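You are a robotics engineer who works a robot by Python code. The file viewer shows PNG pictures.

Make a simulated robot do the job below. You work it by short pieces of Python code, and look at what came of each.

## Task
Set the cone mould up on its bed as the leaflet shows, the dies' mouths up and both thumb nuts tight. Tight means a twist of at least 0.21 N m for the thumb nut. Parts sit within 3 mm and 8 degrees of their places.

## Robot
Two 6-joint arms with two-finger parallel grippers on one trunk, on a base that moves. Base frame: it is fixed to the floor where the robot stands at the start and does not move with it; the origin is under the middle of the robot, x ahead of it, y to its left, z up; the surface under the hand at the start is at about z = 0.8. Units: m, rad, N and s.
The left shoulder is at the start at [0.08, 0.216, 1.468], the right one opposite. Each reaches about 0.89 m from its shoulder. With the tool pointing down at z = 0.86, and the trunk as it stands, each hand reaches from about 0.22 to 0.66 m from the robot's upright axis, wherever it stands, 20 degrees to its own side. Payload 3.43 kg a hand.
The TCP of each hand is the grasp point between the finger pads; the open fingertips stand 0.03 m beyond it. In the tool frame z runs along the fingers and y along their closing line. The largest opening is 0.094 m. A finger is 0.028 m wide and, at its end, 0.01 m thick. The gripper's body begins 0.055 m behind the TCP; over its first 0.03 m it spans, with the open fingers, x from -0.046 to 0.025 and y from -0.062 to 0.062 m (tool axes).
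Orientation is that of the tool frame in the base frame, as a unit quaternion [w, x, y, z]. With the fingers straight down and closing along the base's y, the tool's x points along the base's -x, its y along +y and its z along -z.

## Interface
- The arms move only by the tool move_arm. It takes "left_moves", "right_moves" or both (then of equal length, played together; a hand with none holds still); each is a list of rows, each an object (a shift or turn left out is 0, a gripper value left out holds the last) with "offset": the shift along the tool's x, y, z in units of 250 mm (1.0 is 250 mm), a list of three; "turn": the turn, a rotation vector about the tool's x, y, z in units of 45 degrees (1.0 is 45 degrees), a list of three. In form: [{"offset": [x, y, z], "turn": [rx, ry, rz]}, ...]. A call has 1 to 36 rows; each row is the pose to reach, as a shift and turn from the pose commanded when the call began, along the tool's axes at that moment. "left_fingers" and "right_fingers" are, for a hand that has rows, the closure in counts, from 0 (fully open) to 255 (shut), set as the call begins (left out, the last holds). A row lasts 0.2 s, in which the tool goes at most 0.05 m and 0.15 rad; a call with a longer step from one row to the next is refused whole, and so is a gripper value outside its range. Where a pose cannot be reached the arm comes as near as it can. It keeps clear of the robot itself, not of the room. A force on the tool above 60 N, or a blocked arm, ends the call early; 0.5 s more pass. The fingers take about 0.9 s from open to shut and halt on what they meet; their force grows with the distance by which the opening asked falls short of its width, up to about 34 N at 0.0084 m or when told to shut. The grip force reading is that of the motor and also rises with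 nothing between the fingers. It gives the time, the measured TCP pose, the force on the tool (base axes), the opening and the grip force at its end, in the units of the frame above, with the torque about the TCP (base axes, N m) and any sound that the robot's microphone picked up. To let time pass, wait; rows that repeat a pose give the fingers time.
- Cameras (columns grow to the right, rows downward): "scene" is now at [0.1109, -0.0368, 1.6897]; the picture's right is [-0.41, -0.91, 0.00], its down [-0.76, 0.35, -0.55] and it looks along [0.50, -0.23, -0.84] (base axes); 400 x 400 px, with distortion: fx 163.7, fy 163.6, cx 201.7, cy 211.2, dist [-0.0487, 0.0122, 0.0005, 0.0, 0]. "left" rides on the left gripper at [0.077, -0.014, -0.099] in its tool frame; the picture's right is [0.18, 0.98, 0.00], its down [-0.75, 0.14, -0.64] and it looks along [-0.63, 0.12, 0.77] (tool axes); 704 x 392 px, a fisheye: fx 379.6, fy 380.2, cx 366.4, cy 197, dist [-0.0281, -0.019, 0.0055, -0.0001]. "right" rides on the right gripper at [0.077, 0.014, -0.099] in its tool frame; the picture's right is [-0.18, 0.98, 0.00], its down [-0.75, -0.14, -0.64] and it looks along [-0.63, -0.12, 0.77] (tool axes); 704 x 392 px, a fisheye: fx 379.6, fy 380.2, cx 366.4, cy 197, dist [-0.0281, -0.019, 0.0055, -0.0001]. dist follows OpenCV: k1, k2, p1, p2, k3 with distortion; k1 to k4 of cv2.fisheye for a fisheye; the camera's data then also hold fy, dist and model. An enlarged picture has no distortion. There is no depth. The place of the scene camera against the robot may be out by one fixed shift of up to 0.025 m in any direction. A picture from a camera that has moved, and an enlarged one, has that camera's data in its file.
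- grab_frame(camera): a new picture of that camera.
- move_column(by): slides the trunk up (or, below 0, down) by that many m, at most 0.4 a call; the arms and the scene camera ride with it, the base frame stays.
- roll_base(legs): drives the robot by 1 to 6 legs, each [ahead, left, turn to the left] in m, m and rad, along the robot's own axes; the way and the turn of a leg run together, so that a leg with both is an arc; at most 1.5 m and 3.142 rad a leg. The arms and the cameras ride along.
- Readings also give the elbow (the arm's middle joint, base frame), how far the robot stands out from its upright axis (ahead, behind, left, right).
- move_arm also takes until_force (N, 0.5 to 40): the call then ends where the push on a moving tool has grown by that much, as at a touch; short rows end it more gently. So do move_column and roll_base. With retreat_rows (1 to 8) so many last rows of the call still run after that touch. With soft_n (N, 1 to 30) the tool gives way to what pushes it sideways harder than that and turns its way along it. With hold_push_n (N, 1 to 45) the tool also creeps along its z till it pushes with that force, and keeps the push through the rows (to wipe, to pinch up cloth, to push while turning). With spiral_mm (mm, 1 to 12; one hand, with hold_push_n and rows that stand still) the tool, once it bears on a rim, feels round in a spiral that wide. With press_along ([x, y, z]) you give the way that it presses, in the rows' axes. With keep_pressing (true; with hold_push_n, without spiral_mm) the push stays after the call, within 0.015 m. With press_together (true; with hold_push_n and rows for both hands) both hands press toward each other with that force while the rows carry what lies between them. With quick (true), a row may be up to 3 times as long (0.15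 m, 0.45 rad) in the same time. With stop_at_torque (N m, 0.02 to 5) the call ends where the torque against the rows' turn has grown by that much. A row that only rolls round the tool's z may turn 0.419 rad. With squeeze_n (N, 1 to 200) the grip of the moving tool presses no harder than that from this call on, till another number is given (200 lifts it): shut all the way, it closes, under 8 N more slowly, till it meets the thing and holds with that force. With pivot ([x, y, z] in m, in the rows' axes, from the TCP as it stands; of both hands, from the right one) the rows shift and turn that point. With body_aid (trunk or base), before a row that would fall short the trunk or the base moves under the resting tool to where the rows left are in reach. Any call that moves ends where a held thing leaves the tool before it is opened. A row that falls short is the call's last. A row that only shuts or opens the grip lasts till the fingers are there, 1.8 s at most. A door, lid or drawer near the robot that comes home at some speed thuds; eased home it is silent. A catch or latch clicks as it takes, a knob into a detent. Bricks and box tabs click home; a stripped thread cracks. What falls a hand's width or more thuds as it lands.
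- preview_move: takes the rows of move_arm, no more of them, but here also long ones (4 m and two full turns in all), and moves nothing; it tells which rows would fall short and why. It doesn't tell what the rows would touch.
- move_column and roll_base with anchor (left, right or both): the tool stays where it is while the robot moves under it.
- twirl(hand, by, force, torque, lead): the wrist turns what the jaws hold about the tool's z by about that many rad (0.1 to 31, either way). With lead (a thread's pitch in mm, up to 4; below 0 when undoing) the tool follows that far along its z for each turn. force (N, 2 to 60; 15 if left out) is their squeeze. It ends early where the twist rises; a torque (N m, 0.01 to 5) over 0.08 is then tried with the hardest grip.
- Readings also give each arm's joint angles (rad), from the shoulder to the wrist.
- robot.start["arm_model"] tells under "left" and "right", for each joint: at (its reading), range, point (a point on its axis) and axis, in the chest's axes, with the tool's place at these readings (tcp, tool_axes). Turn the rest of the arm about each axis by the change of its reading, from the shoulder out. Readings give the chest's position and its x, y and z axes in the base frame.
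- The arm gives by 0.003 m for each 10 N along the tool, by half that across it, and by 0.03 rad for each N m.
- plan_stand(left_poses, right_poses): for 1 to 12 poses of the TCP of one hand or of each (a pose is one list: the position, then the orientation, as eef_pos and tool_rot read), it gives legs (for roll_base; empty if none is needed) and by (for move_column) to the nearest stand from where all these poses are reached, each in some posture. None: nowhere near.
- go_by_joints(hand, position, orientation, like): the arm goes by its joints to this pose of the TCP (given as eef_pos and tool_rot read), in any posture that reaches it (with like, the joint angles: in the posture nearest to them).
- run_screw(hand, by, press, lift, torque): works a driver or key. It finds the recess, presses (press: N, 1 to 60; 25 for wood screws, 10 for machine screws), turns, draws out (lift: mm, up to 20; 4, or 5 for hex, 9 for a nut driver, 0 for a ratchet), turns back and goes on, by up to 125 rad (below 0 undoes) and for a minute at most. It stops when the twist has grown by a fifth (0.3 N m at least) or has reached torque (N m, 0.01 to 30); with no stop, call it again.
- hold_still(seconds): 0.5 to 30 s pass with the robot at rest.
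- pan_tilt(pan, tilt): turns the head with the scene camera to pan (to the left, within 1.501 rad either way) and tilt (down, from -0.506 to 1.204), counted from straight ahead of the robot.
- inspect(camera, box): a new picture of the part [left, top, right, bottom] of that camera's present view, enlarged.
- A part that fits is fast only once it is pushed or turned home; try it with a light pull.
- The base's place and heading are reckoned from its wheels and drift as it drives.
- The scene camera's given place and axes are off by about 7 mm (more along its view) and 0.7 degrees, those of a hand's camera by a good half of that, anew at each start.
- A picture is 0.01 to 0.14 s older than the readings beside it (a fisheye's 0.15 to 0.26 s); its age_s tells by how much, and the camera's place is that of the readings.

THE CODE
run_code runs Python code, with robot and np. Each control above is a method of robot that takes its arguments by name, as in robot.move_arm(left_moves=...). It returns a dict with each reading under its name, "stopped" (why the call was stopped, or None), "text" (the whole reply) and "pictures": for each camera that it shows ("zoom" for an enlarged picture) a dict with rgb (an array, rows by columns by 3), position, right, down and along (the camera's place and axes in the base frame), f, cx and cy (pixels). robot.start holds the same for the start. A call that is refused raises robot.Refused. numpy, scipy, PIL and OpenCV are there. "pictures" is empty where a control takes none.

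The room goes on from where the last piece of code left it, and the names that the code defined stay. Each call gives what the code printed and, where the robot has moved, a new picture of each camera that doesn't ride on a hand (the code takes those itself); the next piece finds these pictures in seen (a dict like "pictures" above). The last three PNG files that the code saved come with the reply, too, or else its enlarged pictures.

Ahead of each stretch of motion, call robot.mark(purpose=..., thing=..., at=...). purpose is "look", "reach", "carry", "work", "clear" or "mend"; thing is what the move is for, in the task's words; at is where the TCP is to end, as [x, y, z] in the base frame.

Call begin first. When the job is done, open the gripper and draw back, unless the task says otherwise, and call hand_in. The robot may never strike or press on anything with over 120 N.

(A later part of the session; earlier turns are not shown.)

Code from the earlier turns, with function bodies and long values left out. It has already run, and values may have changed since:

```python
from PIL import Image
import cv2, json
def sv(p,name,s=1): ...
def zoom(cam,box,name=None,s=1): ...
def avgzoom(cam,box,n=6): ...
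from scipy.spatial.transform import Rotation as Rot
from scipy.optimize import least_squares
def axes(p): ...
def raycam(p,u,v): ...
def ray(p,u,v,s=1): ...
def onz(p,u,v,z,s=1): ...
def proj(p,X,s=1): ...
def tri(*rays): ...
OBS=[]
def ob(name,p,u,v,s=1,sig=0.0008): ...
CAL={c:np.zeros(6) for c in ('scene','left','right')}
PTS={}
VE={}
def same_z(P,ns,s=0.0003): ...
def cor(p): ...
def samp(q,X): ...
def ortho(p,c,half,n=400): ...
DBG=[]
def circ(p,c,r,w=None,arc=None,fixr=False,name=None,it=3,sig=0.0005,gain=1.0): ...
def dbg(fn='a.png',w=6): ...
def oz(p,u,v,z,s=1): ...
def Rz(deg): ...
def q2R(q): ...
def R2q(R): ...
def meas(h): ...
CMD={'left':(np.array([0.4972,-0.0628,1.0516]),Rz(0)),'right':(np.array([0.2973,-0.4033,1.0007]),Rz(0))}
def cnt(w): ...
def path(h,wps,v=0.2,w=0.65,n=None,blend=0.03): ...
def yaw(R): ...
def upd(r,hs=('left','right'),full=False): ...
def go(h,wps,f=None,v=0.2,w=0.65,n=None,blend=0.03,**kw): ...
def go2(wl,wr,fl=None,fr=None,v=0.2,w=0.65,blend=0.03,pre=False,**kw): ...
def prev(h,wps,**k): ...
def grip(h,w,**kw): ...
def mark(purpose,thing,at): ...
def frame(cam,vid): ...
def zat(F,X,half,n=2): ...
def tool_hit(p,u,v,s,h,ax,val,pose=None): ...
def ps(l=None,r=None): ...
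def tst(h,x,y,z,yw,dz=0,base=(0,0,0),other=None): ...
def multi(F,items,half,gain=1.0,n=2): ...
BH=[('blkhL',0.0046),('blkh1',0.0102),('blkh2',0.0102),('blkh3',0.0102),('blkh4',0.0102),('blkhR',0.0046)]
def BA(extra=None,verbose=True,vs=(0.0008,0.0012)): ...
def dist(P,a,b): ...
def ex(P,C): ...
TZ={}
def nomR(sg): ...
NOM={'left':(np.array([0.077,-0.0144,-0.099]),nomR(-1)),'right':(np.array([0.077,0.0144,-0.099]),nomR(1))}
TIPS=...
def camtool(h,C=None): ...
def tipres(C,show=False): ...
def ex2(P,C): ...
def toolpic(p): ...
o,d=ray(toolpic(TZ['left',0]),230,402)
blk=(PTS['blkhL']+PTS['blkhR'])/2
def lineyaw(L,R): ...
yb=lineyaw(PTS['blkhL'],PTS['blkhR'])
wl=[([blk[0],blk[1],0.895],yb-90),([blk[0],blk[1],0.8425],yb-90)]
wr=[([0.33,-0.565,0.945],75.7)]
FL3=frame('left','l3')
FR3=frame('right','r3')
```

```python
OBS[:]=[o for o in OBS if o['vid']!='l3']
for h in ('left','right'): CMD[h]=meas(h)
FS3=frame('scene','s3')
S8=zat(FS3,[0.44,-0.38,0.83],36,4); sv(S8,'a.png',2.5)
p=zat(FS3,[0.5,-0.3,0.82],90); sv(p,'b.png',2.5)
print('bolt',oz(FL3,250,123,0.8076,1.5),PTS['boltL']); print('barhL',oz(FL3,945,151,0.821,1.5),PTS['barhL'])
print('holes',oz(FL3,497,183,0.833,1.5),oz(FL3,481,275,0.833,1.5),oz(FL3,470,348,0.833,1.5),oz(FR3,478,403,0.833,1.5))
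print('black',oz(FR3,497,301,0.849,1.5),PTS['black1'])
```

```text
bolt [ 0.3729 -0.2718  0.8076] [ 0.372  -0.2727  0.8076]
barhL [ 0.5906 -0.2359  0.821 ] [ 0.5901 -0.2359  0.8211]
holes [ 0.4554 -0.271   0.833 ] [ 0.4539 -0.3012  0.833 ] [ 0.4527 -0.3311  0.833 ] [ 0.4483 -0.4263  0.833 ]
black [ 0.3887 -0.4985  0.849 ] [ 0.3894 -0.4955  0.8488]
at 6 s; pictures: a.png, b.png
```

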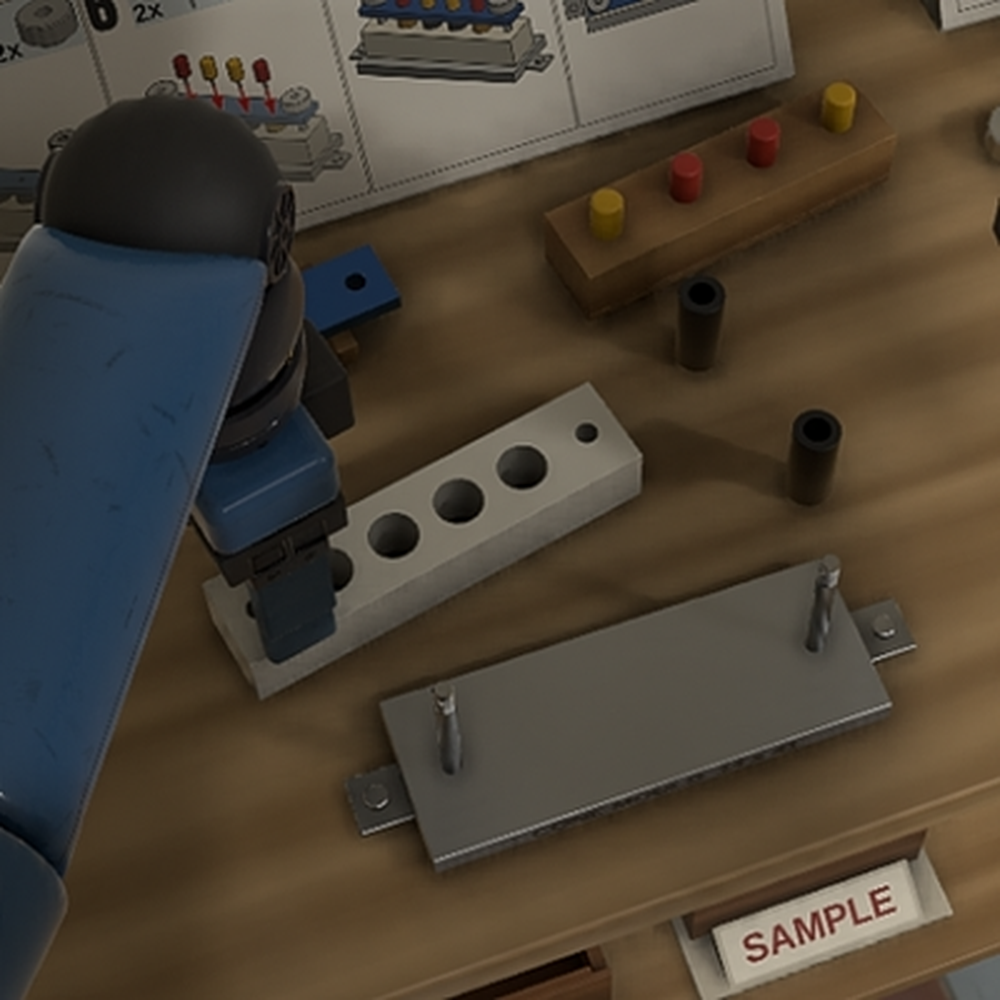

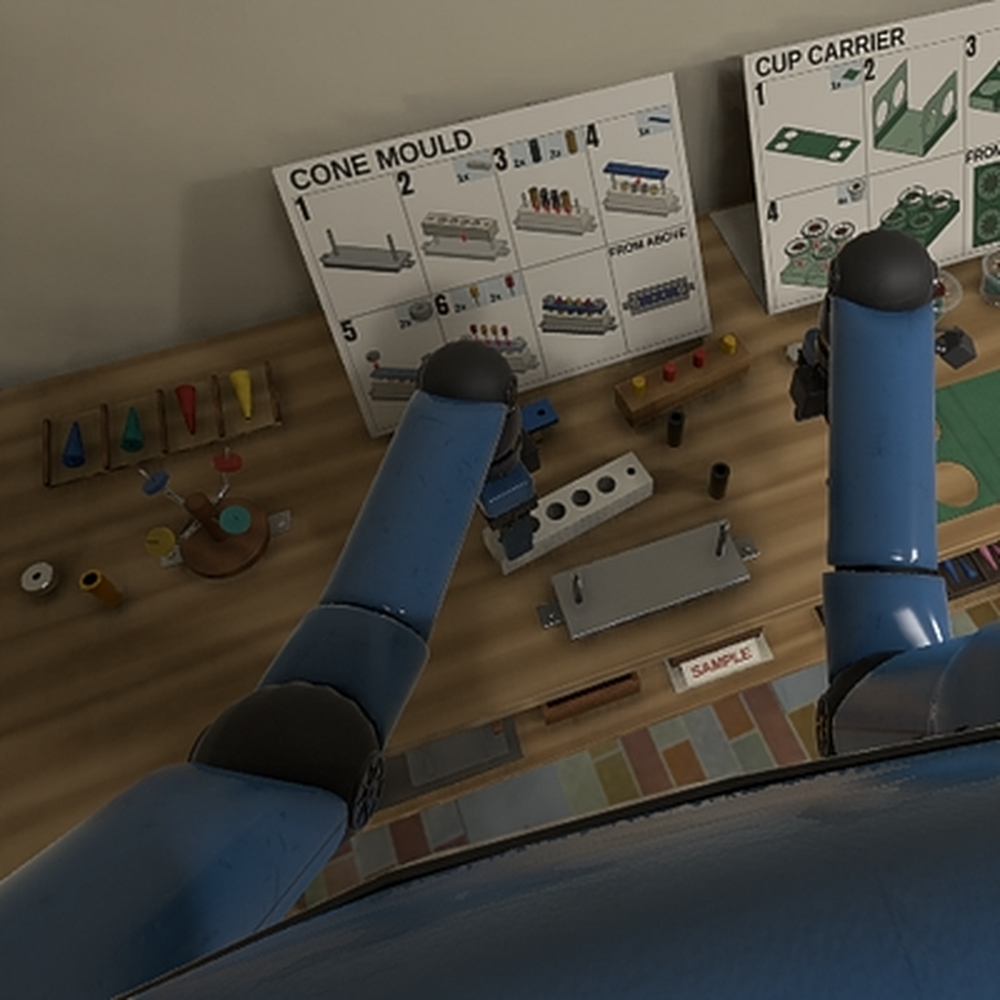

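```python
a=oz(S8,586,432,0.833,2.5); b=oz(FL3,497,183,0.833,1.5)
def rowpts(L,R): 
    c=(L+R)/2; u=(R-L)/np.linalg.norm(R-L); return dict(zip('L1234R',[c+u*s for s in (-0.0758,-0.045,-0.015,0.015,0.045,0.0758)]))
rp=rowpts(b,a); RAD=dict(zip('L1234R',[0.0047]+[0.0103]*4+[0.0047]))
for k in '234R': circ(S8,rp[k],RAD[k],w=0.0025,it=4,name='b2h'+k)
multi(FL3,[('b2h'+k,RAD[k],rp[k],dict(w=0.0025,it=4)) for k in 'L12']+[('barhL',0.0045),('barh1',0.0017,None,dict(w=0.001)),('barh3',0.0017,None,dict(w=0.001))],45)
multi(FR3,[('b2hR',0.0047,oz(FR3,478,403,0.833,1.5)),('black1',0.0056,oz(FR3,497,301,0.849,1.5)),('nutR',0.0042,oz(FR3,150,59,0.815,1.5))],35)
for n in ('black1','black2'): circ(S8,PTS[n],0.0055,w=0.002,name=n)
circ(S8,PTS['barhR'],0.0044,w=0.002,name='barhR')
for n,l in dict(boltL=[(S8,375.5,794,2.5)],boltR=[(S8,884.5,623,2.5)]).items():
    for a_ in l: ob(n,*a_)
dbg()
Z1=zat(FL3,PTS['boltL'],75); Z2=zat(FR3,(PTS['boltR']+PTS['studR'])/2,70); Z3=zat(FL3,PTS['studL'],45); Z4=zat(FR3,PTS['nutR'],35)
def quad(ps,fn,g=0.8):
    ims=[cv2.resize((255*(np.clip(p['rgb'],0,255)/255)**g).astype(np.uint8),(704,704),interpolation=cv2.INTER_CUBIC) for p in ps]
    if len(ims)%2: ims.append(ims[0]*0)
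    Image.fromarray(np.vstack([np.hstack(ims[i:i+2]) for i in range(0,len(ims),2)])).save(fn)
quad([Z1,Z2,Z3,Z4],'b.png')
def ex3(P,C): return ex2(P,C)+same_z(P,['blkh1']+['b2h'+k for k in 'L1234R'],0.0001)+[(P['blkh1'][2]-0.8322)/0.0007]
BA(ex3,['b2h','stud','nut'])
```

```text
b2h2 s3 [ 0.4528 -0.3309  0.833 ] dia 20.18 mad 0.097
b2h3 s3 [ 0.4514 -0.3609  0.833 ] dia 20.23 mad 0.065
b2h4 s3 [ 0.4501 -0.3908  0.833 ] dia 20.24 mad 0.068
b2hR s3 [ 0.4487 -0.4217  0.833 ] dia 8.92 mad 0.055
b2hL l3 [ 0.4559 -0.2714  0.833 ] dia 9.63 mad 0.077
b2h1 l3 [ 0.4543 -0.3023  0.833 ] dia 20.98 mad 0.039
b2h2 l3 [ 0.453  -0.3322  0.833 ] dia 20.98 mad 0.038
barhL l3 [ 0.5911 -0.2361  0.8211] dia 9.31 mad 0.016
barh1 l3 [ 0.5879 -0.2669  0.821 ] dia 3.89 mad 0.016
barh3 l3 [ 0.5817 -0.3266  0.8211] dia 3.87 mad 0.030
b2hR r3 [ 0.4486 -0.4255  0.833 ] dia 9.44 mad 0.025
black1 r3 [ 0.3891 -0.4969  0.849 ] dia 11.28 mad 0.012
nutR r3 [ 0.4796 -0.6883  0.815 ] dia 8.69 mad 0.004
black1 s3 [ 0.3895 -0.4945  0.8488] dia 10.97 mad 0.075
black2 s3 [ 0.4698 -0.495   0.8488] dia 10.79 mad 0.062
barhR s3 [ 0.5746 -0.3856  0.8211] dia 8.19 mad 0.072
scene [ 0.009   0.0193 -0.0075 -0.0023  0.0045 -0.0052] +- [0.0021 0.0025 0.0018 0.0027 0.0023 0.0015]
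left [-0.     -0.0014  0.0012  0.0037 -0.0021 -0.0028] +- [0.0002 0.0005 0.0007 0.0016 0.0014 0.001 ]
right [-0.002   0.0004 -0.0005 -0.0011  0.0027 -0.0007] +- [0.0002 0.0005 0.0008 0.0016 0.0014 0.001 ]
b2h2 [ 0.4528 -0.332   0.8322] [0.0006 0.0006 0.0006] [0.24 0.01]
b2hR [ 0.4494 -0.4235  0.8322] [0.0006 0.0006 0.0006] [0.64 0.07]
nutL [0.6904 0.1316 0.8159] [0.0013 0.0013 0.0009] [0.24 0.24]
nutR [ 0.48   -0.6878  0.8159] [0.0008 0.0009 0.0009] [0.43 0.36 0.08]
studL [ 0.3646 -0.3027  0.8821] [0.0006 0.0005 0.0007] [1.51 0.03 0.18]
studR [ 0.3274 -0.4498  0.8821] [0.0006 0.0005 0.0007] [0.03 0.74]
chi2 112.1 obs 157
at 6 s; pictures: a.png, b.png
```

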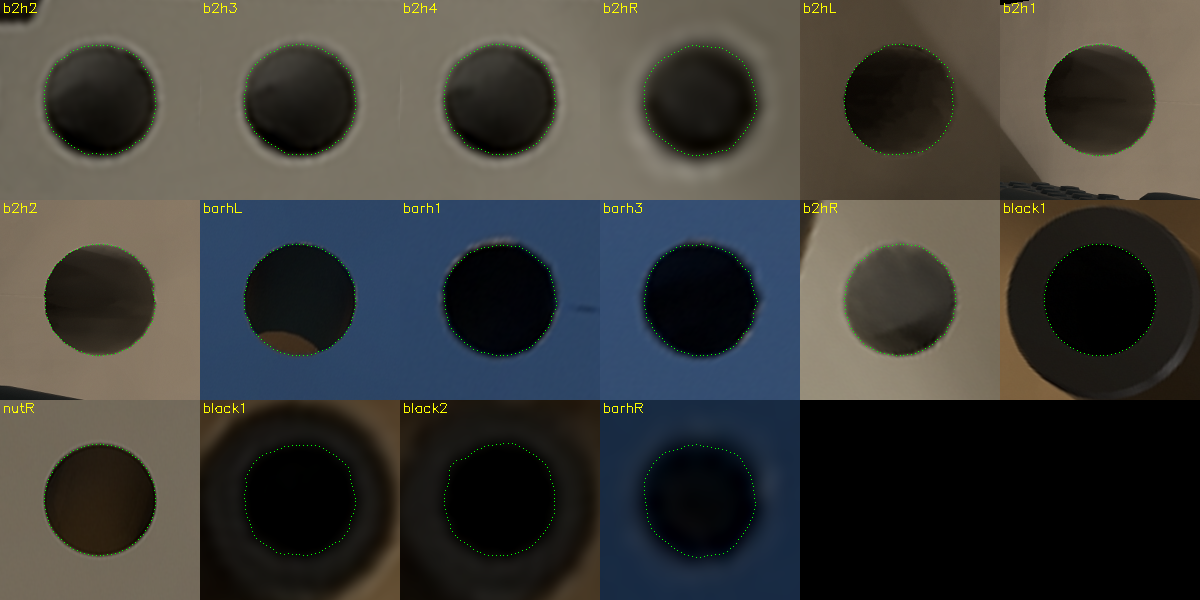

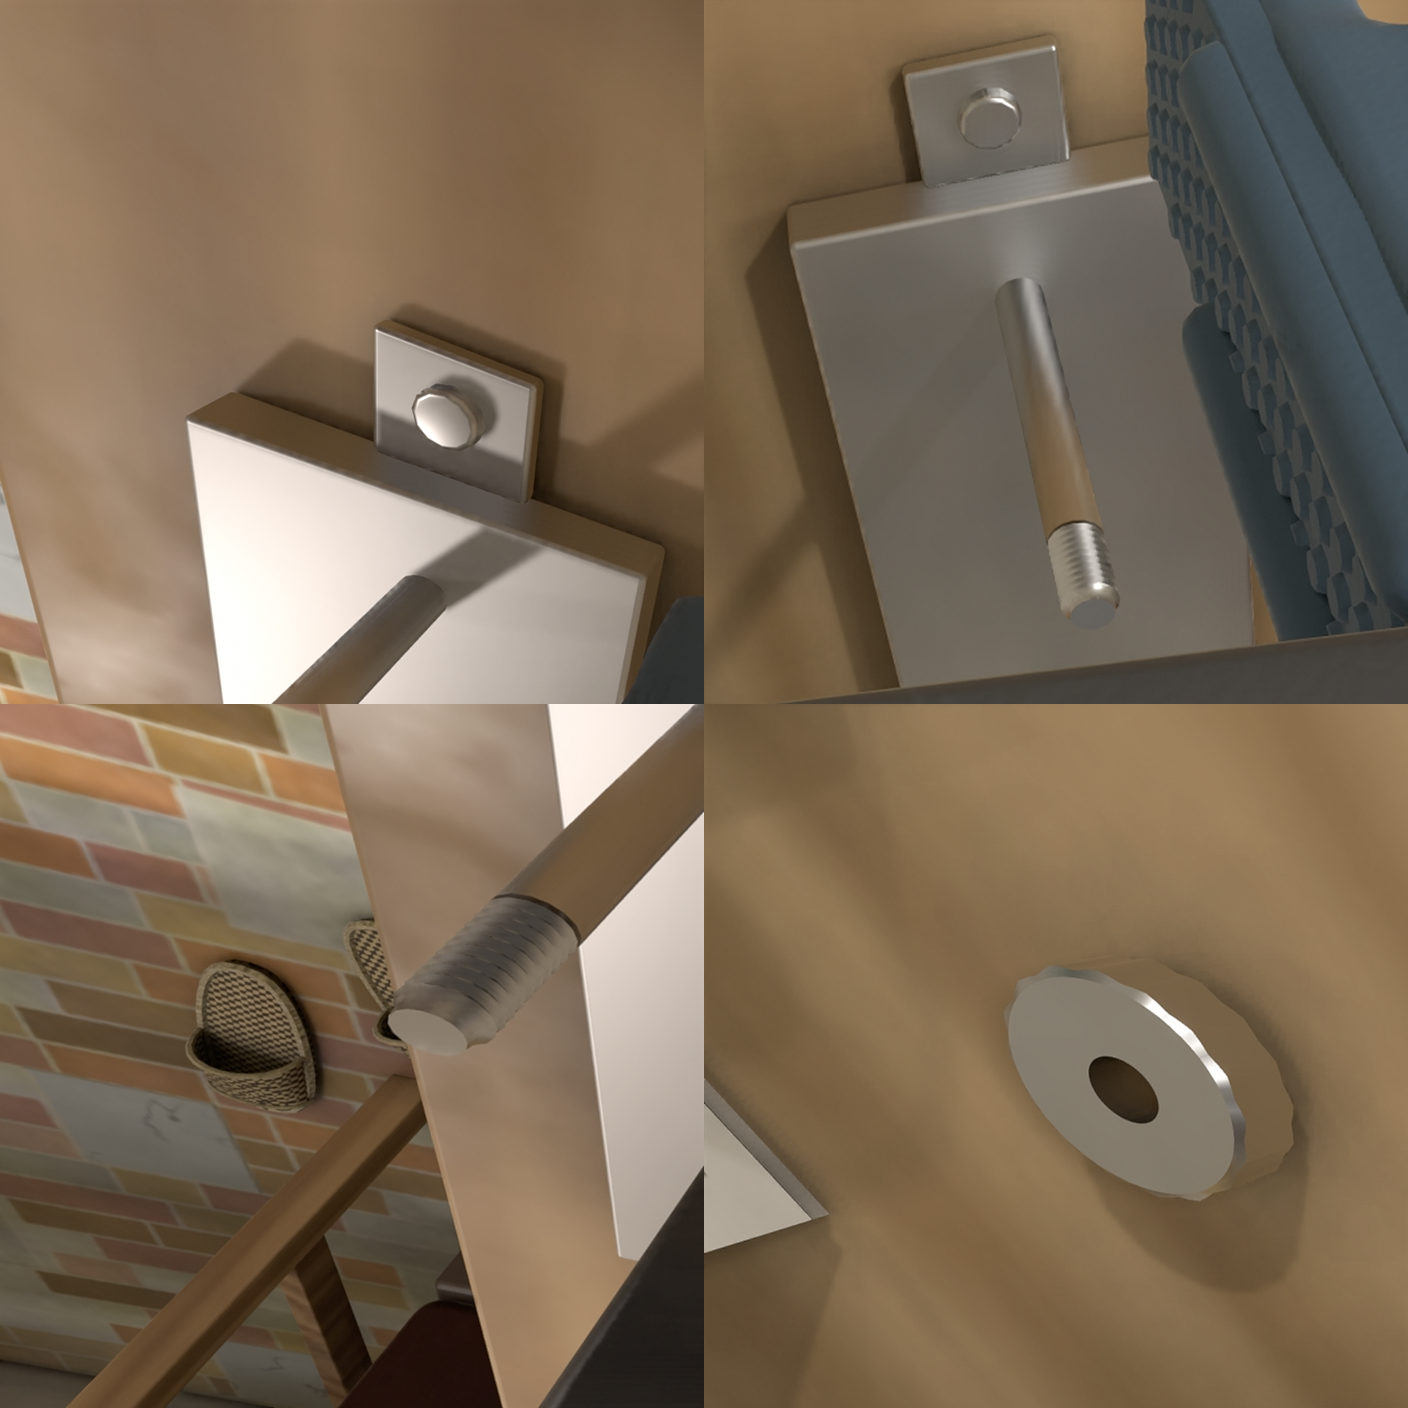

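```python
OBS[:]=[o for o in OBS if not(o['n'].startswith('stud') and o['cam']=='scene')]
ob('studL',Z3,428,328,sig=0.0005); ob('studR',Z2,389,613,sig=0.0005); ob('boltL',Z1,443,420); ob('boltR',Z2,285,125)
BA(ex3,['b2h','stud','bolt'])
bL=circ(zat(FL3,rp['L'],45),rp['L'],0.0047,name='_')[0]; bR=PTS['b2hR']; DBG.clear()
blk=(bL+bR)/2; yb=lineyaw(bL,bR); print(blk,yb,np.linalg.norm(bL-bR))
p0=CMD['left'][0]
mark('mend','mould block',[blk[0],blk[1],0.876])
go('left',[([p0[0],p0[1],0.88],None),([blk[0],blk[1],0.876],yb-90)],v=0.12,blend=0.008)
FL4=frame('left','l4'); sv(FL4,'b.png',1.5)
bL[2]=0.8322; rp=rowpts(bL,bR)
multi(FL4,[('b2h'+k,RAD[k],rp[k],dict(w=0.0025,it=4)) for k in '1234']+[('barh3',0.0018,None,dict(w=0.0015)),('barhR',0.0046,None,dict(w=0.002))],45); dbg()
```

```text
scene [ 0.0097  0.0219 -0.0077  0.0004  0.0038 -0.0046] +- [0.0022 0.0027 0.0018 0.0029 0.0024 0.0015]
left [-0.     -0.0015  0.0012  0.0034 -0.0021 -0.003 ] +- [0.0002 0.0005 0.0007 0.0016 0.0013 0.001 ]
right [-0.002   0.0004 -0.0006 -0.0011  0.0026 -0.0006] +- [0.0002 0.0005 0.0008 0.0016 0.0013 0.001 ]
b2h2 [ 0.4528 -0.3322  0.8322] [0.0005 0.0005 0.0006] [0.23 0.01]
b2hR [ 0.4494 -0.4237  0.8322] [0.0006 0.0006 0.0006] [0.75 0.09]
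boltL [ 0.3724 -0.2726  0.8071] [0.0005 0.0005 0.0006] [0.27 0.44 0.4  0.76 0.19 0.51 0.06]
boltR [ 0.3195 -0.4795  0.8071] [0.0006 0.0005 0.0006] [0.55 0.12 1.03 0.23]
studL [ 0.3648 -0.3026  0.8822] [0.0005 0.0004 0.0006] [0.15 0.08 0.01]
studR [ 0.3271 -0.4496  0.8823] [0.0005 0.0005 0.0006] [0.09 0.07]
chi2 110.4 obs 159
_ l3 [ 0.4556 -0.2709  0.833 ] dia 9.41 mad 0.053
[ 0.4525 -0.3473  0.8326] -2.324540142688955 0.1529204990958518
t 8.0 left [ 0.4525 -0.3471  0.8772] yaw -92.1 zax [ 0.0056 -0.0029] cmd [ 0.4525 -0.3473  0.876 ] F [-0.7, -0.4, 0.4] T [-0.01, 0.0, -0.01] open 0.0621 0.2 chest [-0.0233, -0.0988, 1.4156]
left joints allow a turn about the tool's z of: [2.269, -3.665] | stops so far: 1, the hardest at 92 N | stopped: None
b2h1 l4 [ 0.4544 -0.3039  0.8322] dia 20.97 mad 0.065
b2h2 l4 [ 0.453  -0.334   0.8322] dia 20.96 mad 0.038
b2h3 l4 [ 0.4517 -0.3642  0.8322] dia 21.13 mad 0.050
b2h4 l4 [ 0.4503 -0.3943  0.8322] dia 21.07 mad 0.055
barh3 l4 [ 0.5811 -0.3265  0.8203] dia 0.47 mad 0.062
barhR l4 [ 0.576  -0.3891  0.8203] dia 9.32 mad 0.028
at 8 s; pictures: scene, b.png, a.png
```

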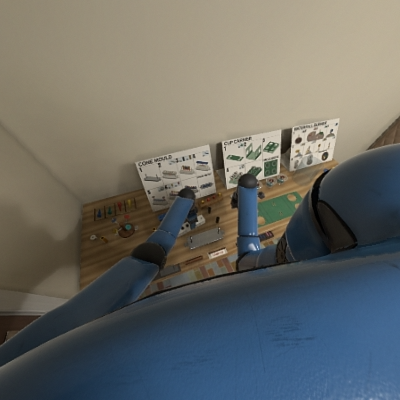

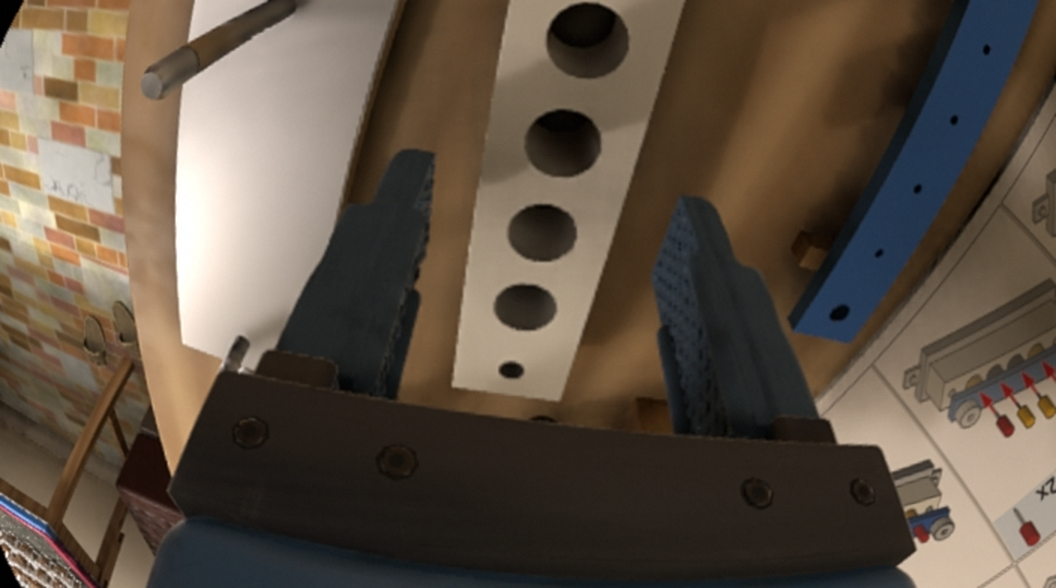

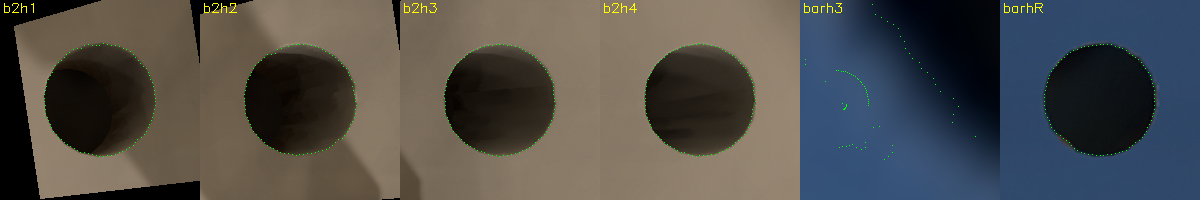

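```python
OBS[:]=[o for o in OBS if not(o['n']=='barh3' and o['vid']=='l4')]
multi(FL4,[('studL',0.003,oz(FL4,152,86,0.8822,1.5),dict(w=0.0008)),('b2hR',0.0047,oz(FL4,511,370,0.8322,1.5))]+[('barh%d'%(i+1),0.0019,oz(FL4,u,v,0.8203,1.5),dict(w=0.001)) for i,(u,v) in enumerate([(986,49),(954,120),(918,188),(879,253)])],30)
BA(ex3,['b2h','stud']); print(VE['l4'],VE['l3'],VE['r3'])
mark('reach','mould block',[blk[0],blk[1],0.8415])
r=go('left',[([blk[0],blk[1]-0.001,0.8415],-92.6)],until_force=10)
if not r['stopped']:
    grip('left',0)
    FL5=frame('left','l5'); sv(FL5,'b.png',1.5)
dbg()
```

```text
studL l4 [ 0.3639 -0.3043  0.8822] dia 6.06 mad 0.016
b2hR l4 [ 0.449  -0.4254  0.8322] dia 9.63 mad 0.048
barh1 l4 [ 0.5888 -0.2681  0.8203] dia 3.94 mad 0.016
barh2 l4 [ 0.5856 -0.2981  0.8203] dia 3.96 mad 0.015
barh3 l4 [ 0.5824 -0.3281  0.8203] dia 3.95 mad 0.022
barh4 l4 [ 0.5793 -0.3582  0.8203] dia 3.91 mad 0.030
scene [ 0.0105  0.0226 -0.0076  0.0012  0.0032 -0.0039] +- [0.0021 0.0026 0.0018 0.0028 0.0023 0.0014]
left [ 0.0001 -0.0018  0.0011  0.0022 -0.0029 -0.003 ] +- [0.0002 0.0005 0.0007 0.0012 0.0012 0.001 ]
right [-0.0021  0.0002 -0.0006 -0.0015  0.0028 -0.0006] +- [0.0002 0.0005 0.0007 0.0015 0.0013 0.001 ]
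b2h1 [ 0.4541 -0.3026  0.8324] [0.0004 0.0004 0.0006] [0.01 0.01]
b2h2 [ 0.4528 -0.3326  0.8324] [0.0004 0.0004 0.0006] [0.16 0.03 0.02]
b2h3 [ 0.4515 -0.3626  0.8324] [0.0004 0.0004 0.0006] [0.21 0.01]
b2h4 [ 0.4501 -0.3925  0.8324] [0.0004 0.0005 0.0006] [0.19 0.01]
b2hR [ 0.4489 -0.4236  0.8323] [0.0004 0.0005 0.0006] [0.3  0.21 0.08]
studL [ 0.3647 -0.3029  0.8823] [0.0005 0.0004 0.0006] [0.26 0.08 0.02 0.01]
studR [ 0.3269 -0.4498  0.8824] [0.0005 0.0004 0.0006] [0.1 0.1]
chi2 121.1 obs 173
[-0.0001  0.0009 -0.0008 -0.0001  0.0002  0.0003] [-0.0001 -0.0002 -0.0002  0.0001  0.0006  0.    ] [-0.0001  0.0001  0.001  -0.0005 -0.0003  0.0026]
t 9.7 left [ 0.4528 -0.3482  0.8433] yaw -92.4 zax [ 0.0042 -0.0015] cmd [ 0.4525 -0.3483  0.8415] F [0.0, 0.6, -0.6] T [-0.02, 0.0, -0.01] open 0.0621 0.1 chest [-0.0233, -0.099, 1.4155]
left joints allow a turn about the tool's z of: [2.269, -3.665] | stops so far: 1, the hardest at 92 N | stopped: None
t 11.7 left [ 0.4532 -0.3481  0.8435] yaw -92.4 zax [ 0.0028 -0.0029] cmd [ 0.4525 -0.3483  0.8415] F [0.0, -0.7, -0.5] T [0.0, -0.01, 0.03] open 0.0414 34.7 chest [-0.0251, -0.0988, 1.4161]
left joints allow a turn about the tool's z of: [2.269, -3.665] | stops so far: 1, the hardest at 92 N | stopped: None
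at 12 s; pictures: scene, b.png, a.png
```

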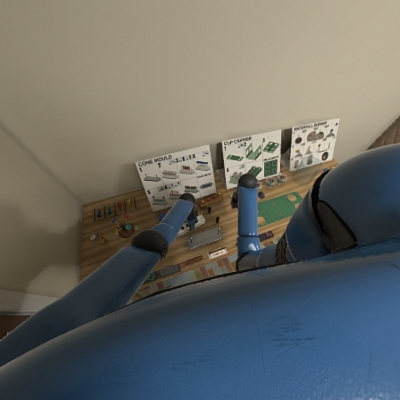

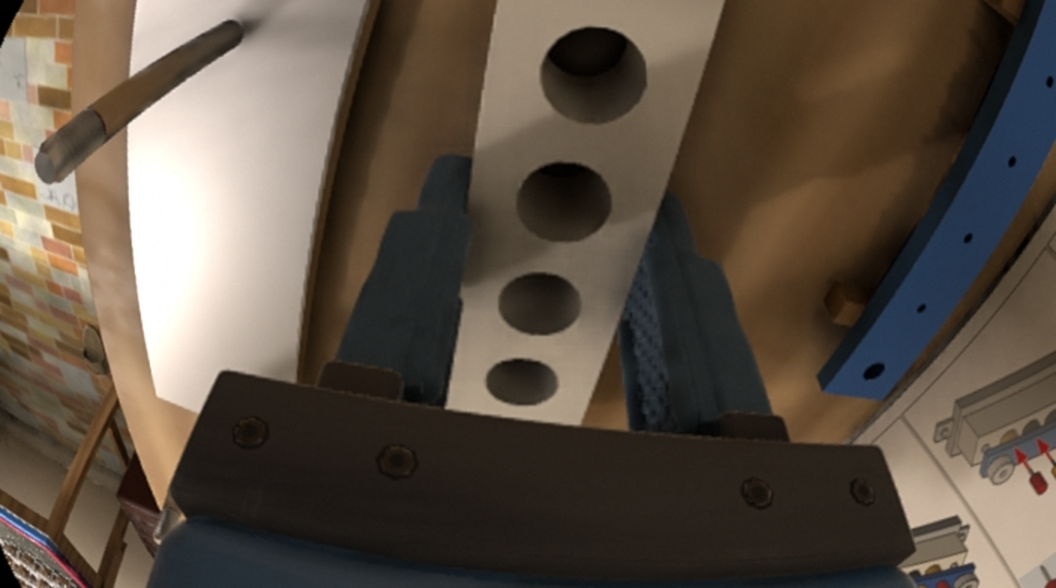

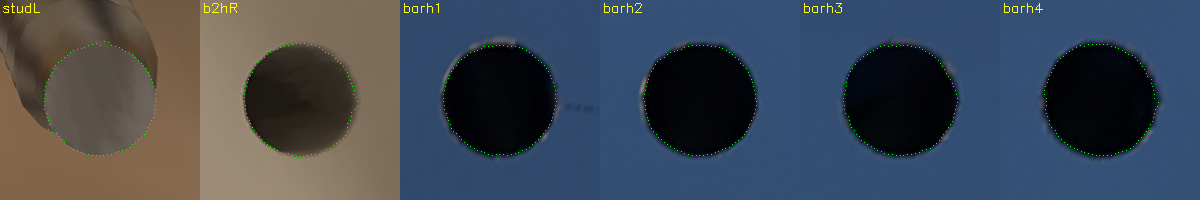

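```python
multi(FL5,[('b3h'+k,0.0104,PTS['b2h'+k],dict(w=0.0025,it=4)) for k in '1234'],50)
multi(FL5,[('studL',0.003,oz(FL5,46,167,0.8822,1.5),dict(w=0.0008)),('barhR',0.0046,oz(FL5,874,371,0.8203,1.5))]+[('barh%d'%(i+2),0.0019,oz(FL5,u,v,0.8203,1.5),dict(w=0.001)) for i,(u,v) in enumerate([(1012,161),(968,238),(921,308)])],28)
dbg()
def ex4(P,C): return ex3(P,C)+same_z(P,['blkh1']+['b3h'+k for k in '1234'],0.0001)
BA(ex4,['stud']); print(VE['l5'])
def single(n,vid,z):
    o=[o for o in OBS if o['n']==n and o['vid']==vid][0]; C=CAL[o['cam']]; V=VE.get(vid,np.zeros(6))
    O=o['o']+o['R']@C[:3]+V[:3]; d=Rot.from_rotvec(V[3:]).apply(o['R']@Rot.from_rotvec(C[3:]).apply(o['d']))
    return (O,d) if z is None else O+d*(z-O[2])/d[2]
def toolpose(F):
    q=cor(F); o,Rc=camtool(F['cam']); R=axes(q)@Rc.T; return q['position']-R@o,R
H=np.array([single('b3h'+k,'l5',0.8323) for k in '1234']); print(H,lineyaw(H[0],H[3]))
tp,tR=toolpose(FL5); print('tool',tp,yaw(tR),tR[:,2],CMD['left'][0]); print(toolpose(FL4))
HT=(H-tp)@tR; print(HT)
mid=(PTS['studL']+PTS['studR'])/2; ybed=lineyaw(PTS['studL'],PTS['studR']); print(mid,ybed)
```

```text
b3h1 l5 [ 0.4537 -0.3016  0.8324] dia 20.88 mad 0.058
b3h2 l5 [ 0.4525 -0.3316  0.8324] dia 20.90 mad 0.090
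b3h3 l5 [ 0.451  -0.3617  0.8324] dia 21.04 mad 0.048
b3h4 l5 [ 0.4497 -0.3916  0.8324] dia 21.01 mad 0.053
studL l5 [ 0.3641 -0.3022  0.8822] dia 6.00 mad 0.016
barhR l5 [ 0.5757 -0.3868  0.8203] dia 9.29 mad 0.021
barh2 l5 [ 0.5854 -0.296   0.8203] dia 3.97 mad 0.017
barh3 l5 [ 0.5821 -0.3259  0.8203] dia 3.95 mad 0.030
barh4 l5 [ 0.579  -0.3559  0.8203] dia 3.93 mad 0.032
scene [ 0.0105  0.0226 -0.0074  0.0012  0.0031 -0.0039] +- [0.0021 0.0026 0.0018 0.0028 0.0023 0.0014]
left [ 0.0001 -0.0018  0.0013  0.002  -0.0029 -0.003 ] +- [0.0002 0.0004 0.0007 0.0012 0.0012 0.001 ]
right [-0.0021  0.0002 -0.0004 -0.0016  0.0029 -0.0006] +- [0.0002 0.0005 0.0007 0.0015 0.0013 0.001 ]
studL [ 0.3648 -0.3027  0.8823] [0.0004 0.0004 0.0006] [0.27 0.09 0.02 0.01 0.  ]
studR [ 0.327  -0.4496  0.8824] [0.0004 0.0004 0.0006] [0.1 0.1]
chi2 123.6 obs 178
[-0.0001 -0.0008 -0.0003 -0.0006 -0.     -0.0003]
[[ 0.4536 -0.3025  0.8323]
 [ 0.4524 -0.3324  0.8323]
 [ 0.4509 -0.3623  0.8323]
 [ 0.4496 -0.3922  0.8323]] -2.553184986708591
tool [ 0.4515 -0.3478  0.8431] -92.49342845497107 [ 0.0041 -0.0011 -1.    ] [ 0.4525 -0.3483  0.8415]
(array([ 0.4515, -0.3468,  0.877 ]), array([[ 0.0343,  0.9994,  0.004 ],
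       [ 0.9994, -0.0342, -0.0023],
       [-0.0022,  0.004 , -1.    ]]))
[[ 0.0454  0.0001  0.0107]
 [ 0.0155  0.0002  0.0108]
 [-0.0145  0.      0.0108]
 [-0.0444  0.      0.0108]]
[ 0.3459 -0.3762  0.8823] -14.438495446653075
at 12 s; pictures: a.png
```

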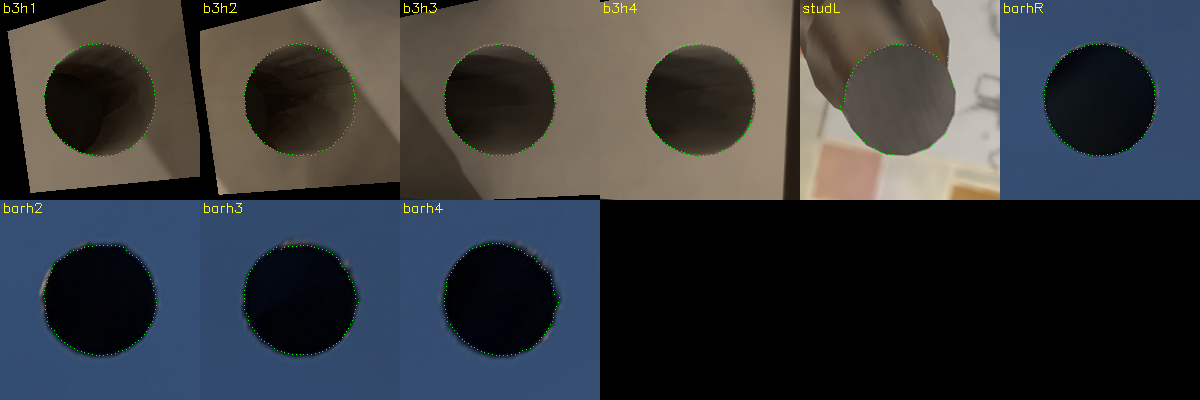

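```python
T=[0.3462,-0.3768,0.9335]
mark('carry','mould block',[T[0],T[1],0.855])
go('left',[([0.445,-0.351,0.945],-94),([T[0]+0.01,T[1]+0.002,0.943],-104.4),(T,-104.4)],v=0.15)
FL6=frame('left','l6'); FR6=frame('right','r3'); FS6=frame('scene','s6'); print(FR6['position'],FR3['position'])
FR6['vid']='r6'
sv(FL6,'a.png',1.5)
Zs=zat(FS6,[0.346,-0.39,0.88],28,4); Zr=zat(FR6,PTS['studR']-[0,0,0.02],65); Zl=avgzoom('left',[280,0,540,60],2); Zl.update(cam='left',vid='l6')
quad([Zs,Zr,Zl],'b.png')
```

```text
t 13.9 left [ 0.3453 -0.3766  0.9338] yaw -104.1 zax [0.0075 0.0033] cmd [ 0.3462 -0.3768  0.9335] F [-0.4, 0.8, -2.4] T [0.03, -0.01, 0.0] open 0.0414 33.9 chest [-0.025, -0.0988, 1.4162]
left joints allow a turn about the tool's z of: [2.269, -3.665] | stops so far: 1, the hardest at 92 N | stopped: None
[ 0.2881 -0.6327  1.0432] [ 0.2876 -0.6318  1.0434]
at 14 s; pictures: scene, a.png, b.png
```

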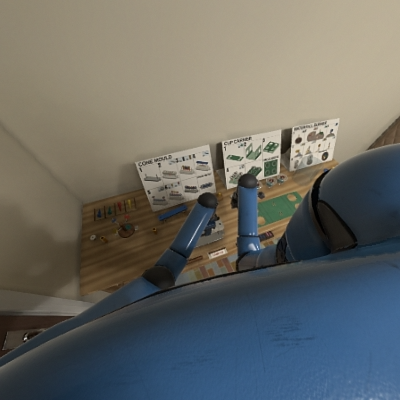

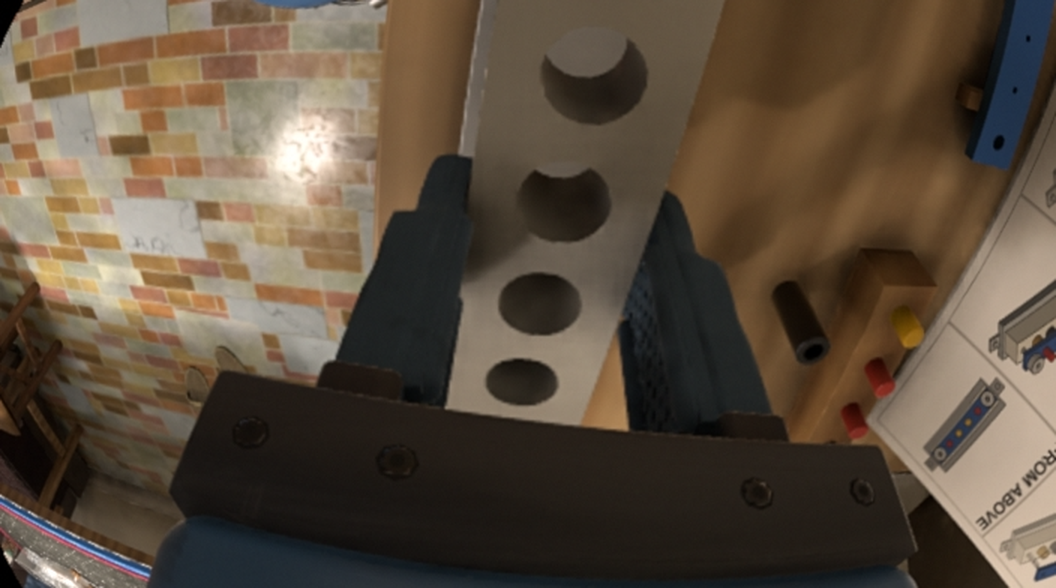

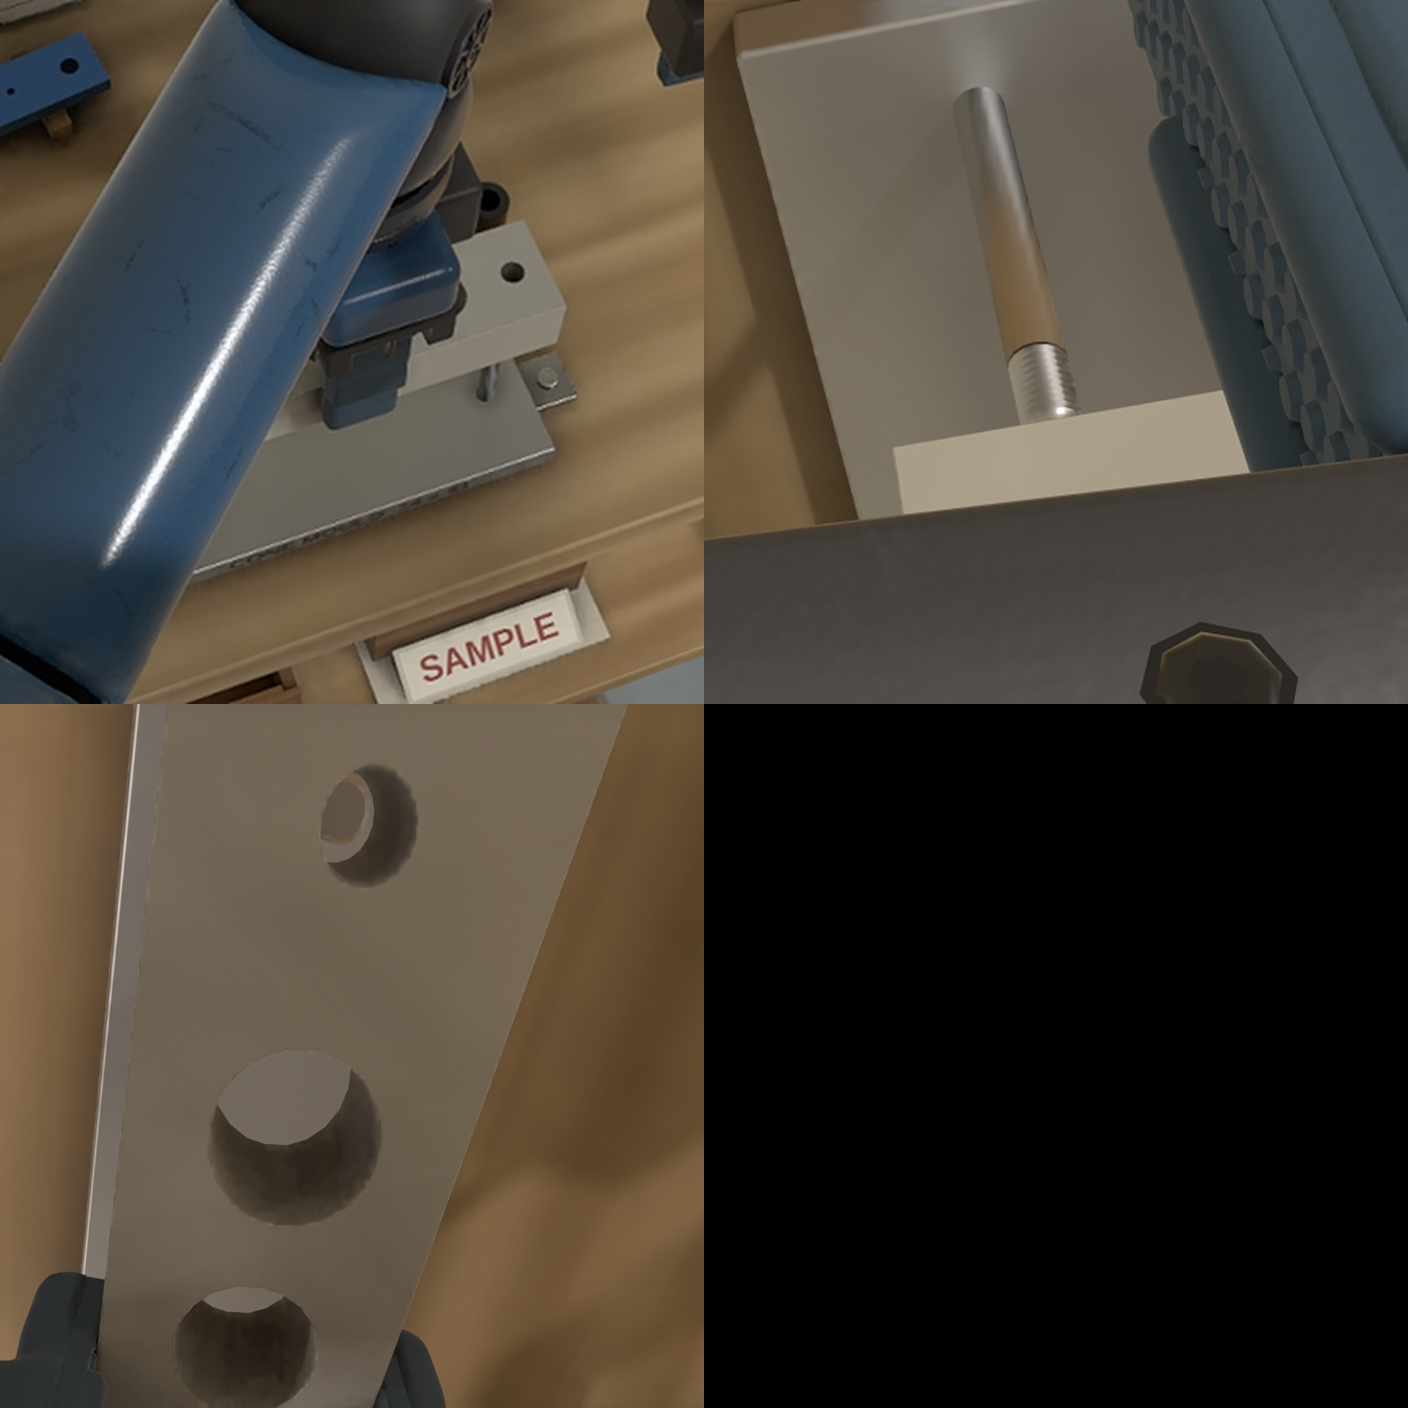

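```python
def resect(vid,vs=(0.0008,0.0012),show=True):
    L=[o for o in OBS if o['vid']==vid and o['n'] in PTS]
    def res(V,full=False):
        r=[]
        for o in L:
            C=CAL[o['cam']]; O=o['o']+o['R']@C[:3]+V[:3]; d=Rot.from_rotvec(V[3:]).apply(o['R']@Rot.from_rotvec(C[3:]).apply(o['d']))
            w=PTS[o['n']]-O; e=np.cross(w,d); r.append(e if full else e/np.hypot(0.0001,o['sig']*np.linalg.norm(w)))
        return r if full else np.concatenate(r+[V[:3]/vs[0],V[3:]/vs[1]])
    s=least_squares(res,np.zeros(6),x_scale=0.001,loss='cauchy',f_scale=3); VE[vid]=s.x
    if show: print(vid,s.x,{o['n']:round(float(np.linalg.norm(e))*1000,2) for o,e in zip(L,res(s.x,True))})
multi(FL6,[('black2',0.0056,None,dict(w=0.002)),('barhR',0.0046,None,dict(w=0.002)),('barh4',0.0019,oz(FL6,1015,90,0.8203,1.5),dict(w=0.001))],28)
circ(Zl,oz(Zl,338,108,0.8823),0.003,w=0.0005,fixr=True,arc=(-110,110),name='studL',gain=1.5)
resect('l6')
tp,tR=toolpose(FL6); print(tp,yaw(tR),tR[:,2])
for n,x in (('studL',0.0763),('studR',-0.0753)):
    X=tp+tR@np.array([x,0.0001,0.0428]); print(n,X,X-PTS[n], 'top',tp+tR@np.array([x,0.0001,0.0108]))
circ(Zl,tp+tR@np.array([0.0763,0.0001,0.0108]),0.0048,name='_hL');circ(Zl,tp+tR@np.array([0.0763,0.0001,0.0428]),0.0048,w=0.0005,fixr=True,arc=(-70,70),name='_hLb')
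circ(Zs,PTS['barhR'],0.0044,w=0.002,name='barhR'); ob('boltR',Zs,548,376,704/400); resect('s6')
circ(Zs,tp+tR@np.array([-0.0753,0.0001,0.0108]),0.0046,w=0.002,name='_hR')
dbg()
```

```text
black2 l6 [ 0.471  -0.496   0.8482] dia 11.21 mad 0.029
barhR l6 [ 0.5749 -0.3874  0.8206] dia 9.16 mad 0.023
barh4 l6 [ 0.5785 -0.3569  0.8203] dia 3.79 mad 0.046
studL l6 [ 0.3664 -0.3036  0.8823] dia 6.00 mad 0.031
l6 [-0.0018  0.0008  0.0012  0.0006 -0.0007 -0.0003] {'black2': 0.14, 'barhR': 0.12, 'barh4': 0.1, 'studL': 0.04}
[ 0.3438 -0.3772  0.935 ] -104.15560937043767 [ 0.0089  0.0025 -1.    ]
studL [ 0.3629 -0.3031  0.8925] [-0.0019 -0.0004  0.0102] top [ 0.3626 -0.3032  0.9245]
studR [ 0.3258 -0.4501  0.8918] [-0.0011 -0.0005  0.0095] top [ 0.3256 -0.4502  0.9238]
_hL l6 [ 0.3627 -0.3032  0.9245] dia 9.57 mad 0.023
_hLb l6 [ 0.3629 -0.303   0.8925] dia 9.60 mad 0.016
barhR s6 [ 0.5749 -0.3864  0.8206] dia 8.60 mad 0.082
s6 [ 0.     -0.0002 -0.0001 -0.0003 -0.     -0.0003] {'barhR': 0.23, 'boltR': 0.4}
_hR s6 [ 0.3253 -0.4499  0.9238] dia 8.95 mad 0.049
at 14 s; pictures: a.png
```

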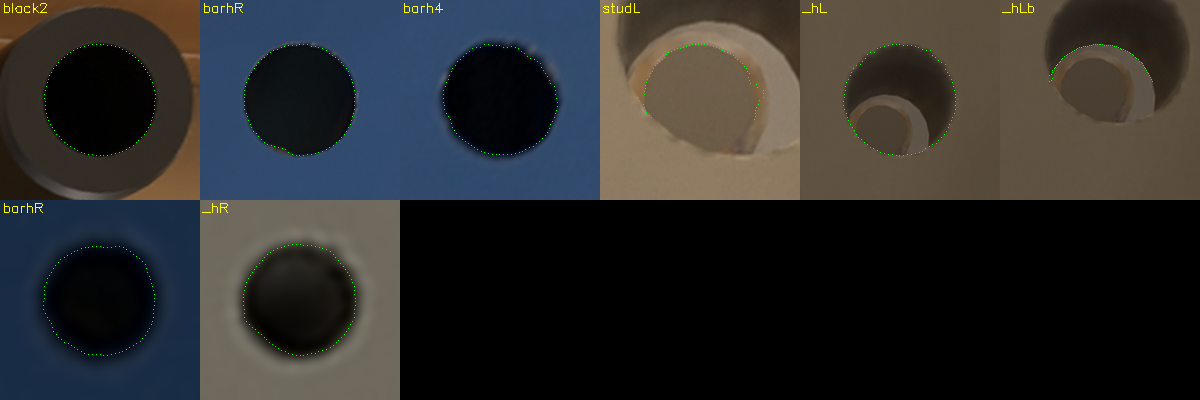

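```python
T=np.array([0.3476,-0.3764,0.93])
r=go('left',[(T,-104.6),([T[0],T[1],0.852],-104.6)],until_force=8,blend=0.002)
FL7=frame('left','l7'); FS7=frame('scene','s7'); FR7=frame('right','r7')
quad([zat(FS7,[0.346,-0.39,0.85],24,2),zat(FR7,PTS['studR']-[0,0,0.03],65)],'a.png')
```

```text
t 18.0 left [ 0.3468 -0.3781  0.8545] yaw -104.4 zax [ 0.0005 -0.0072] cmd [ 0.3468 -0.3781  0.8545] F [-0.5, -0.1, -1.3] T [-0.07, 0.07, 0.01] open 0.0414 33.9 chest [-0.0253, -0.0985, 1.4161]
left joints allow a turn about the tool's z of: [2.269, -3.665] | stops so far: 1, the hardest at 92 N | stopped in row 4 (left hand): the force on the tool changed by as much as was asked; the commanded pose now lies on the row's line, as far along as the tool got | stopped: stopped in row 4 (left hand): the force on the tool changed by as much as was asked; the commanded pose now lies on the row's line, as far along as the tool got
at 18 s; pictures: scene, a.png
```

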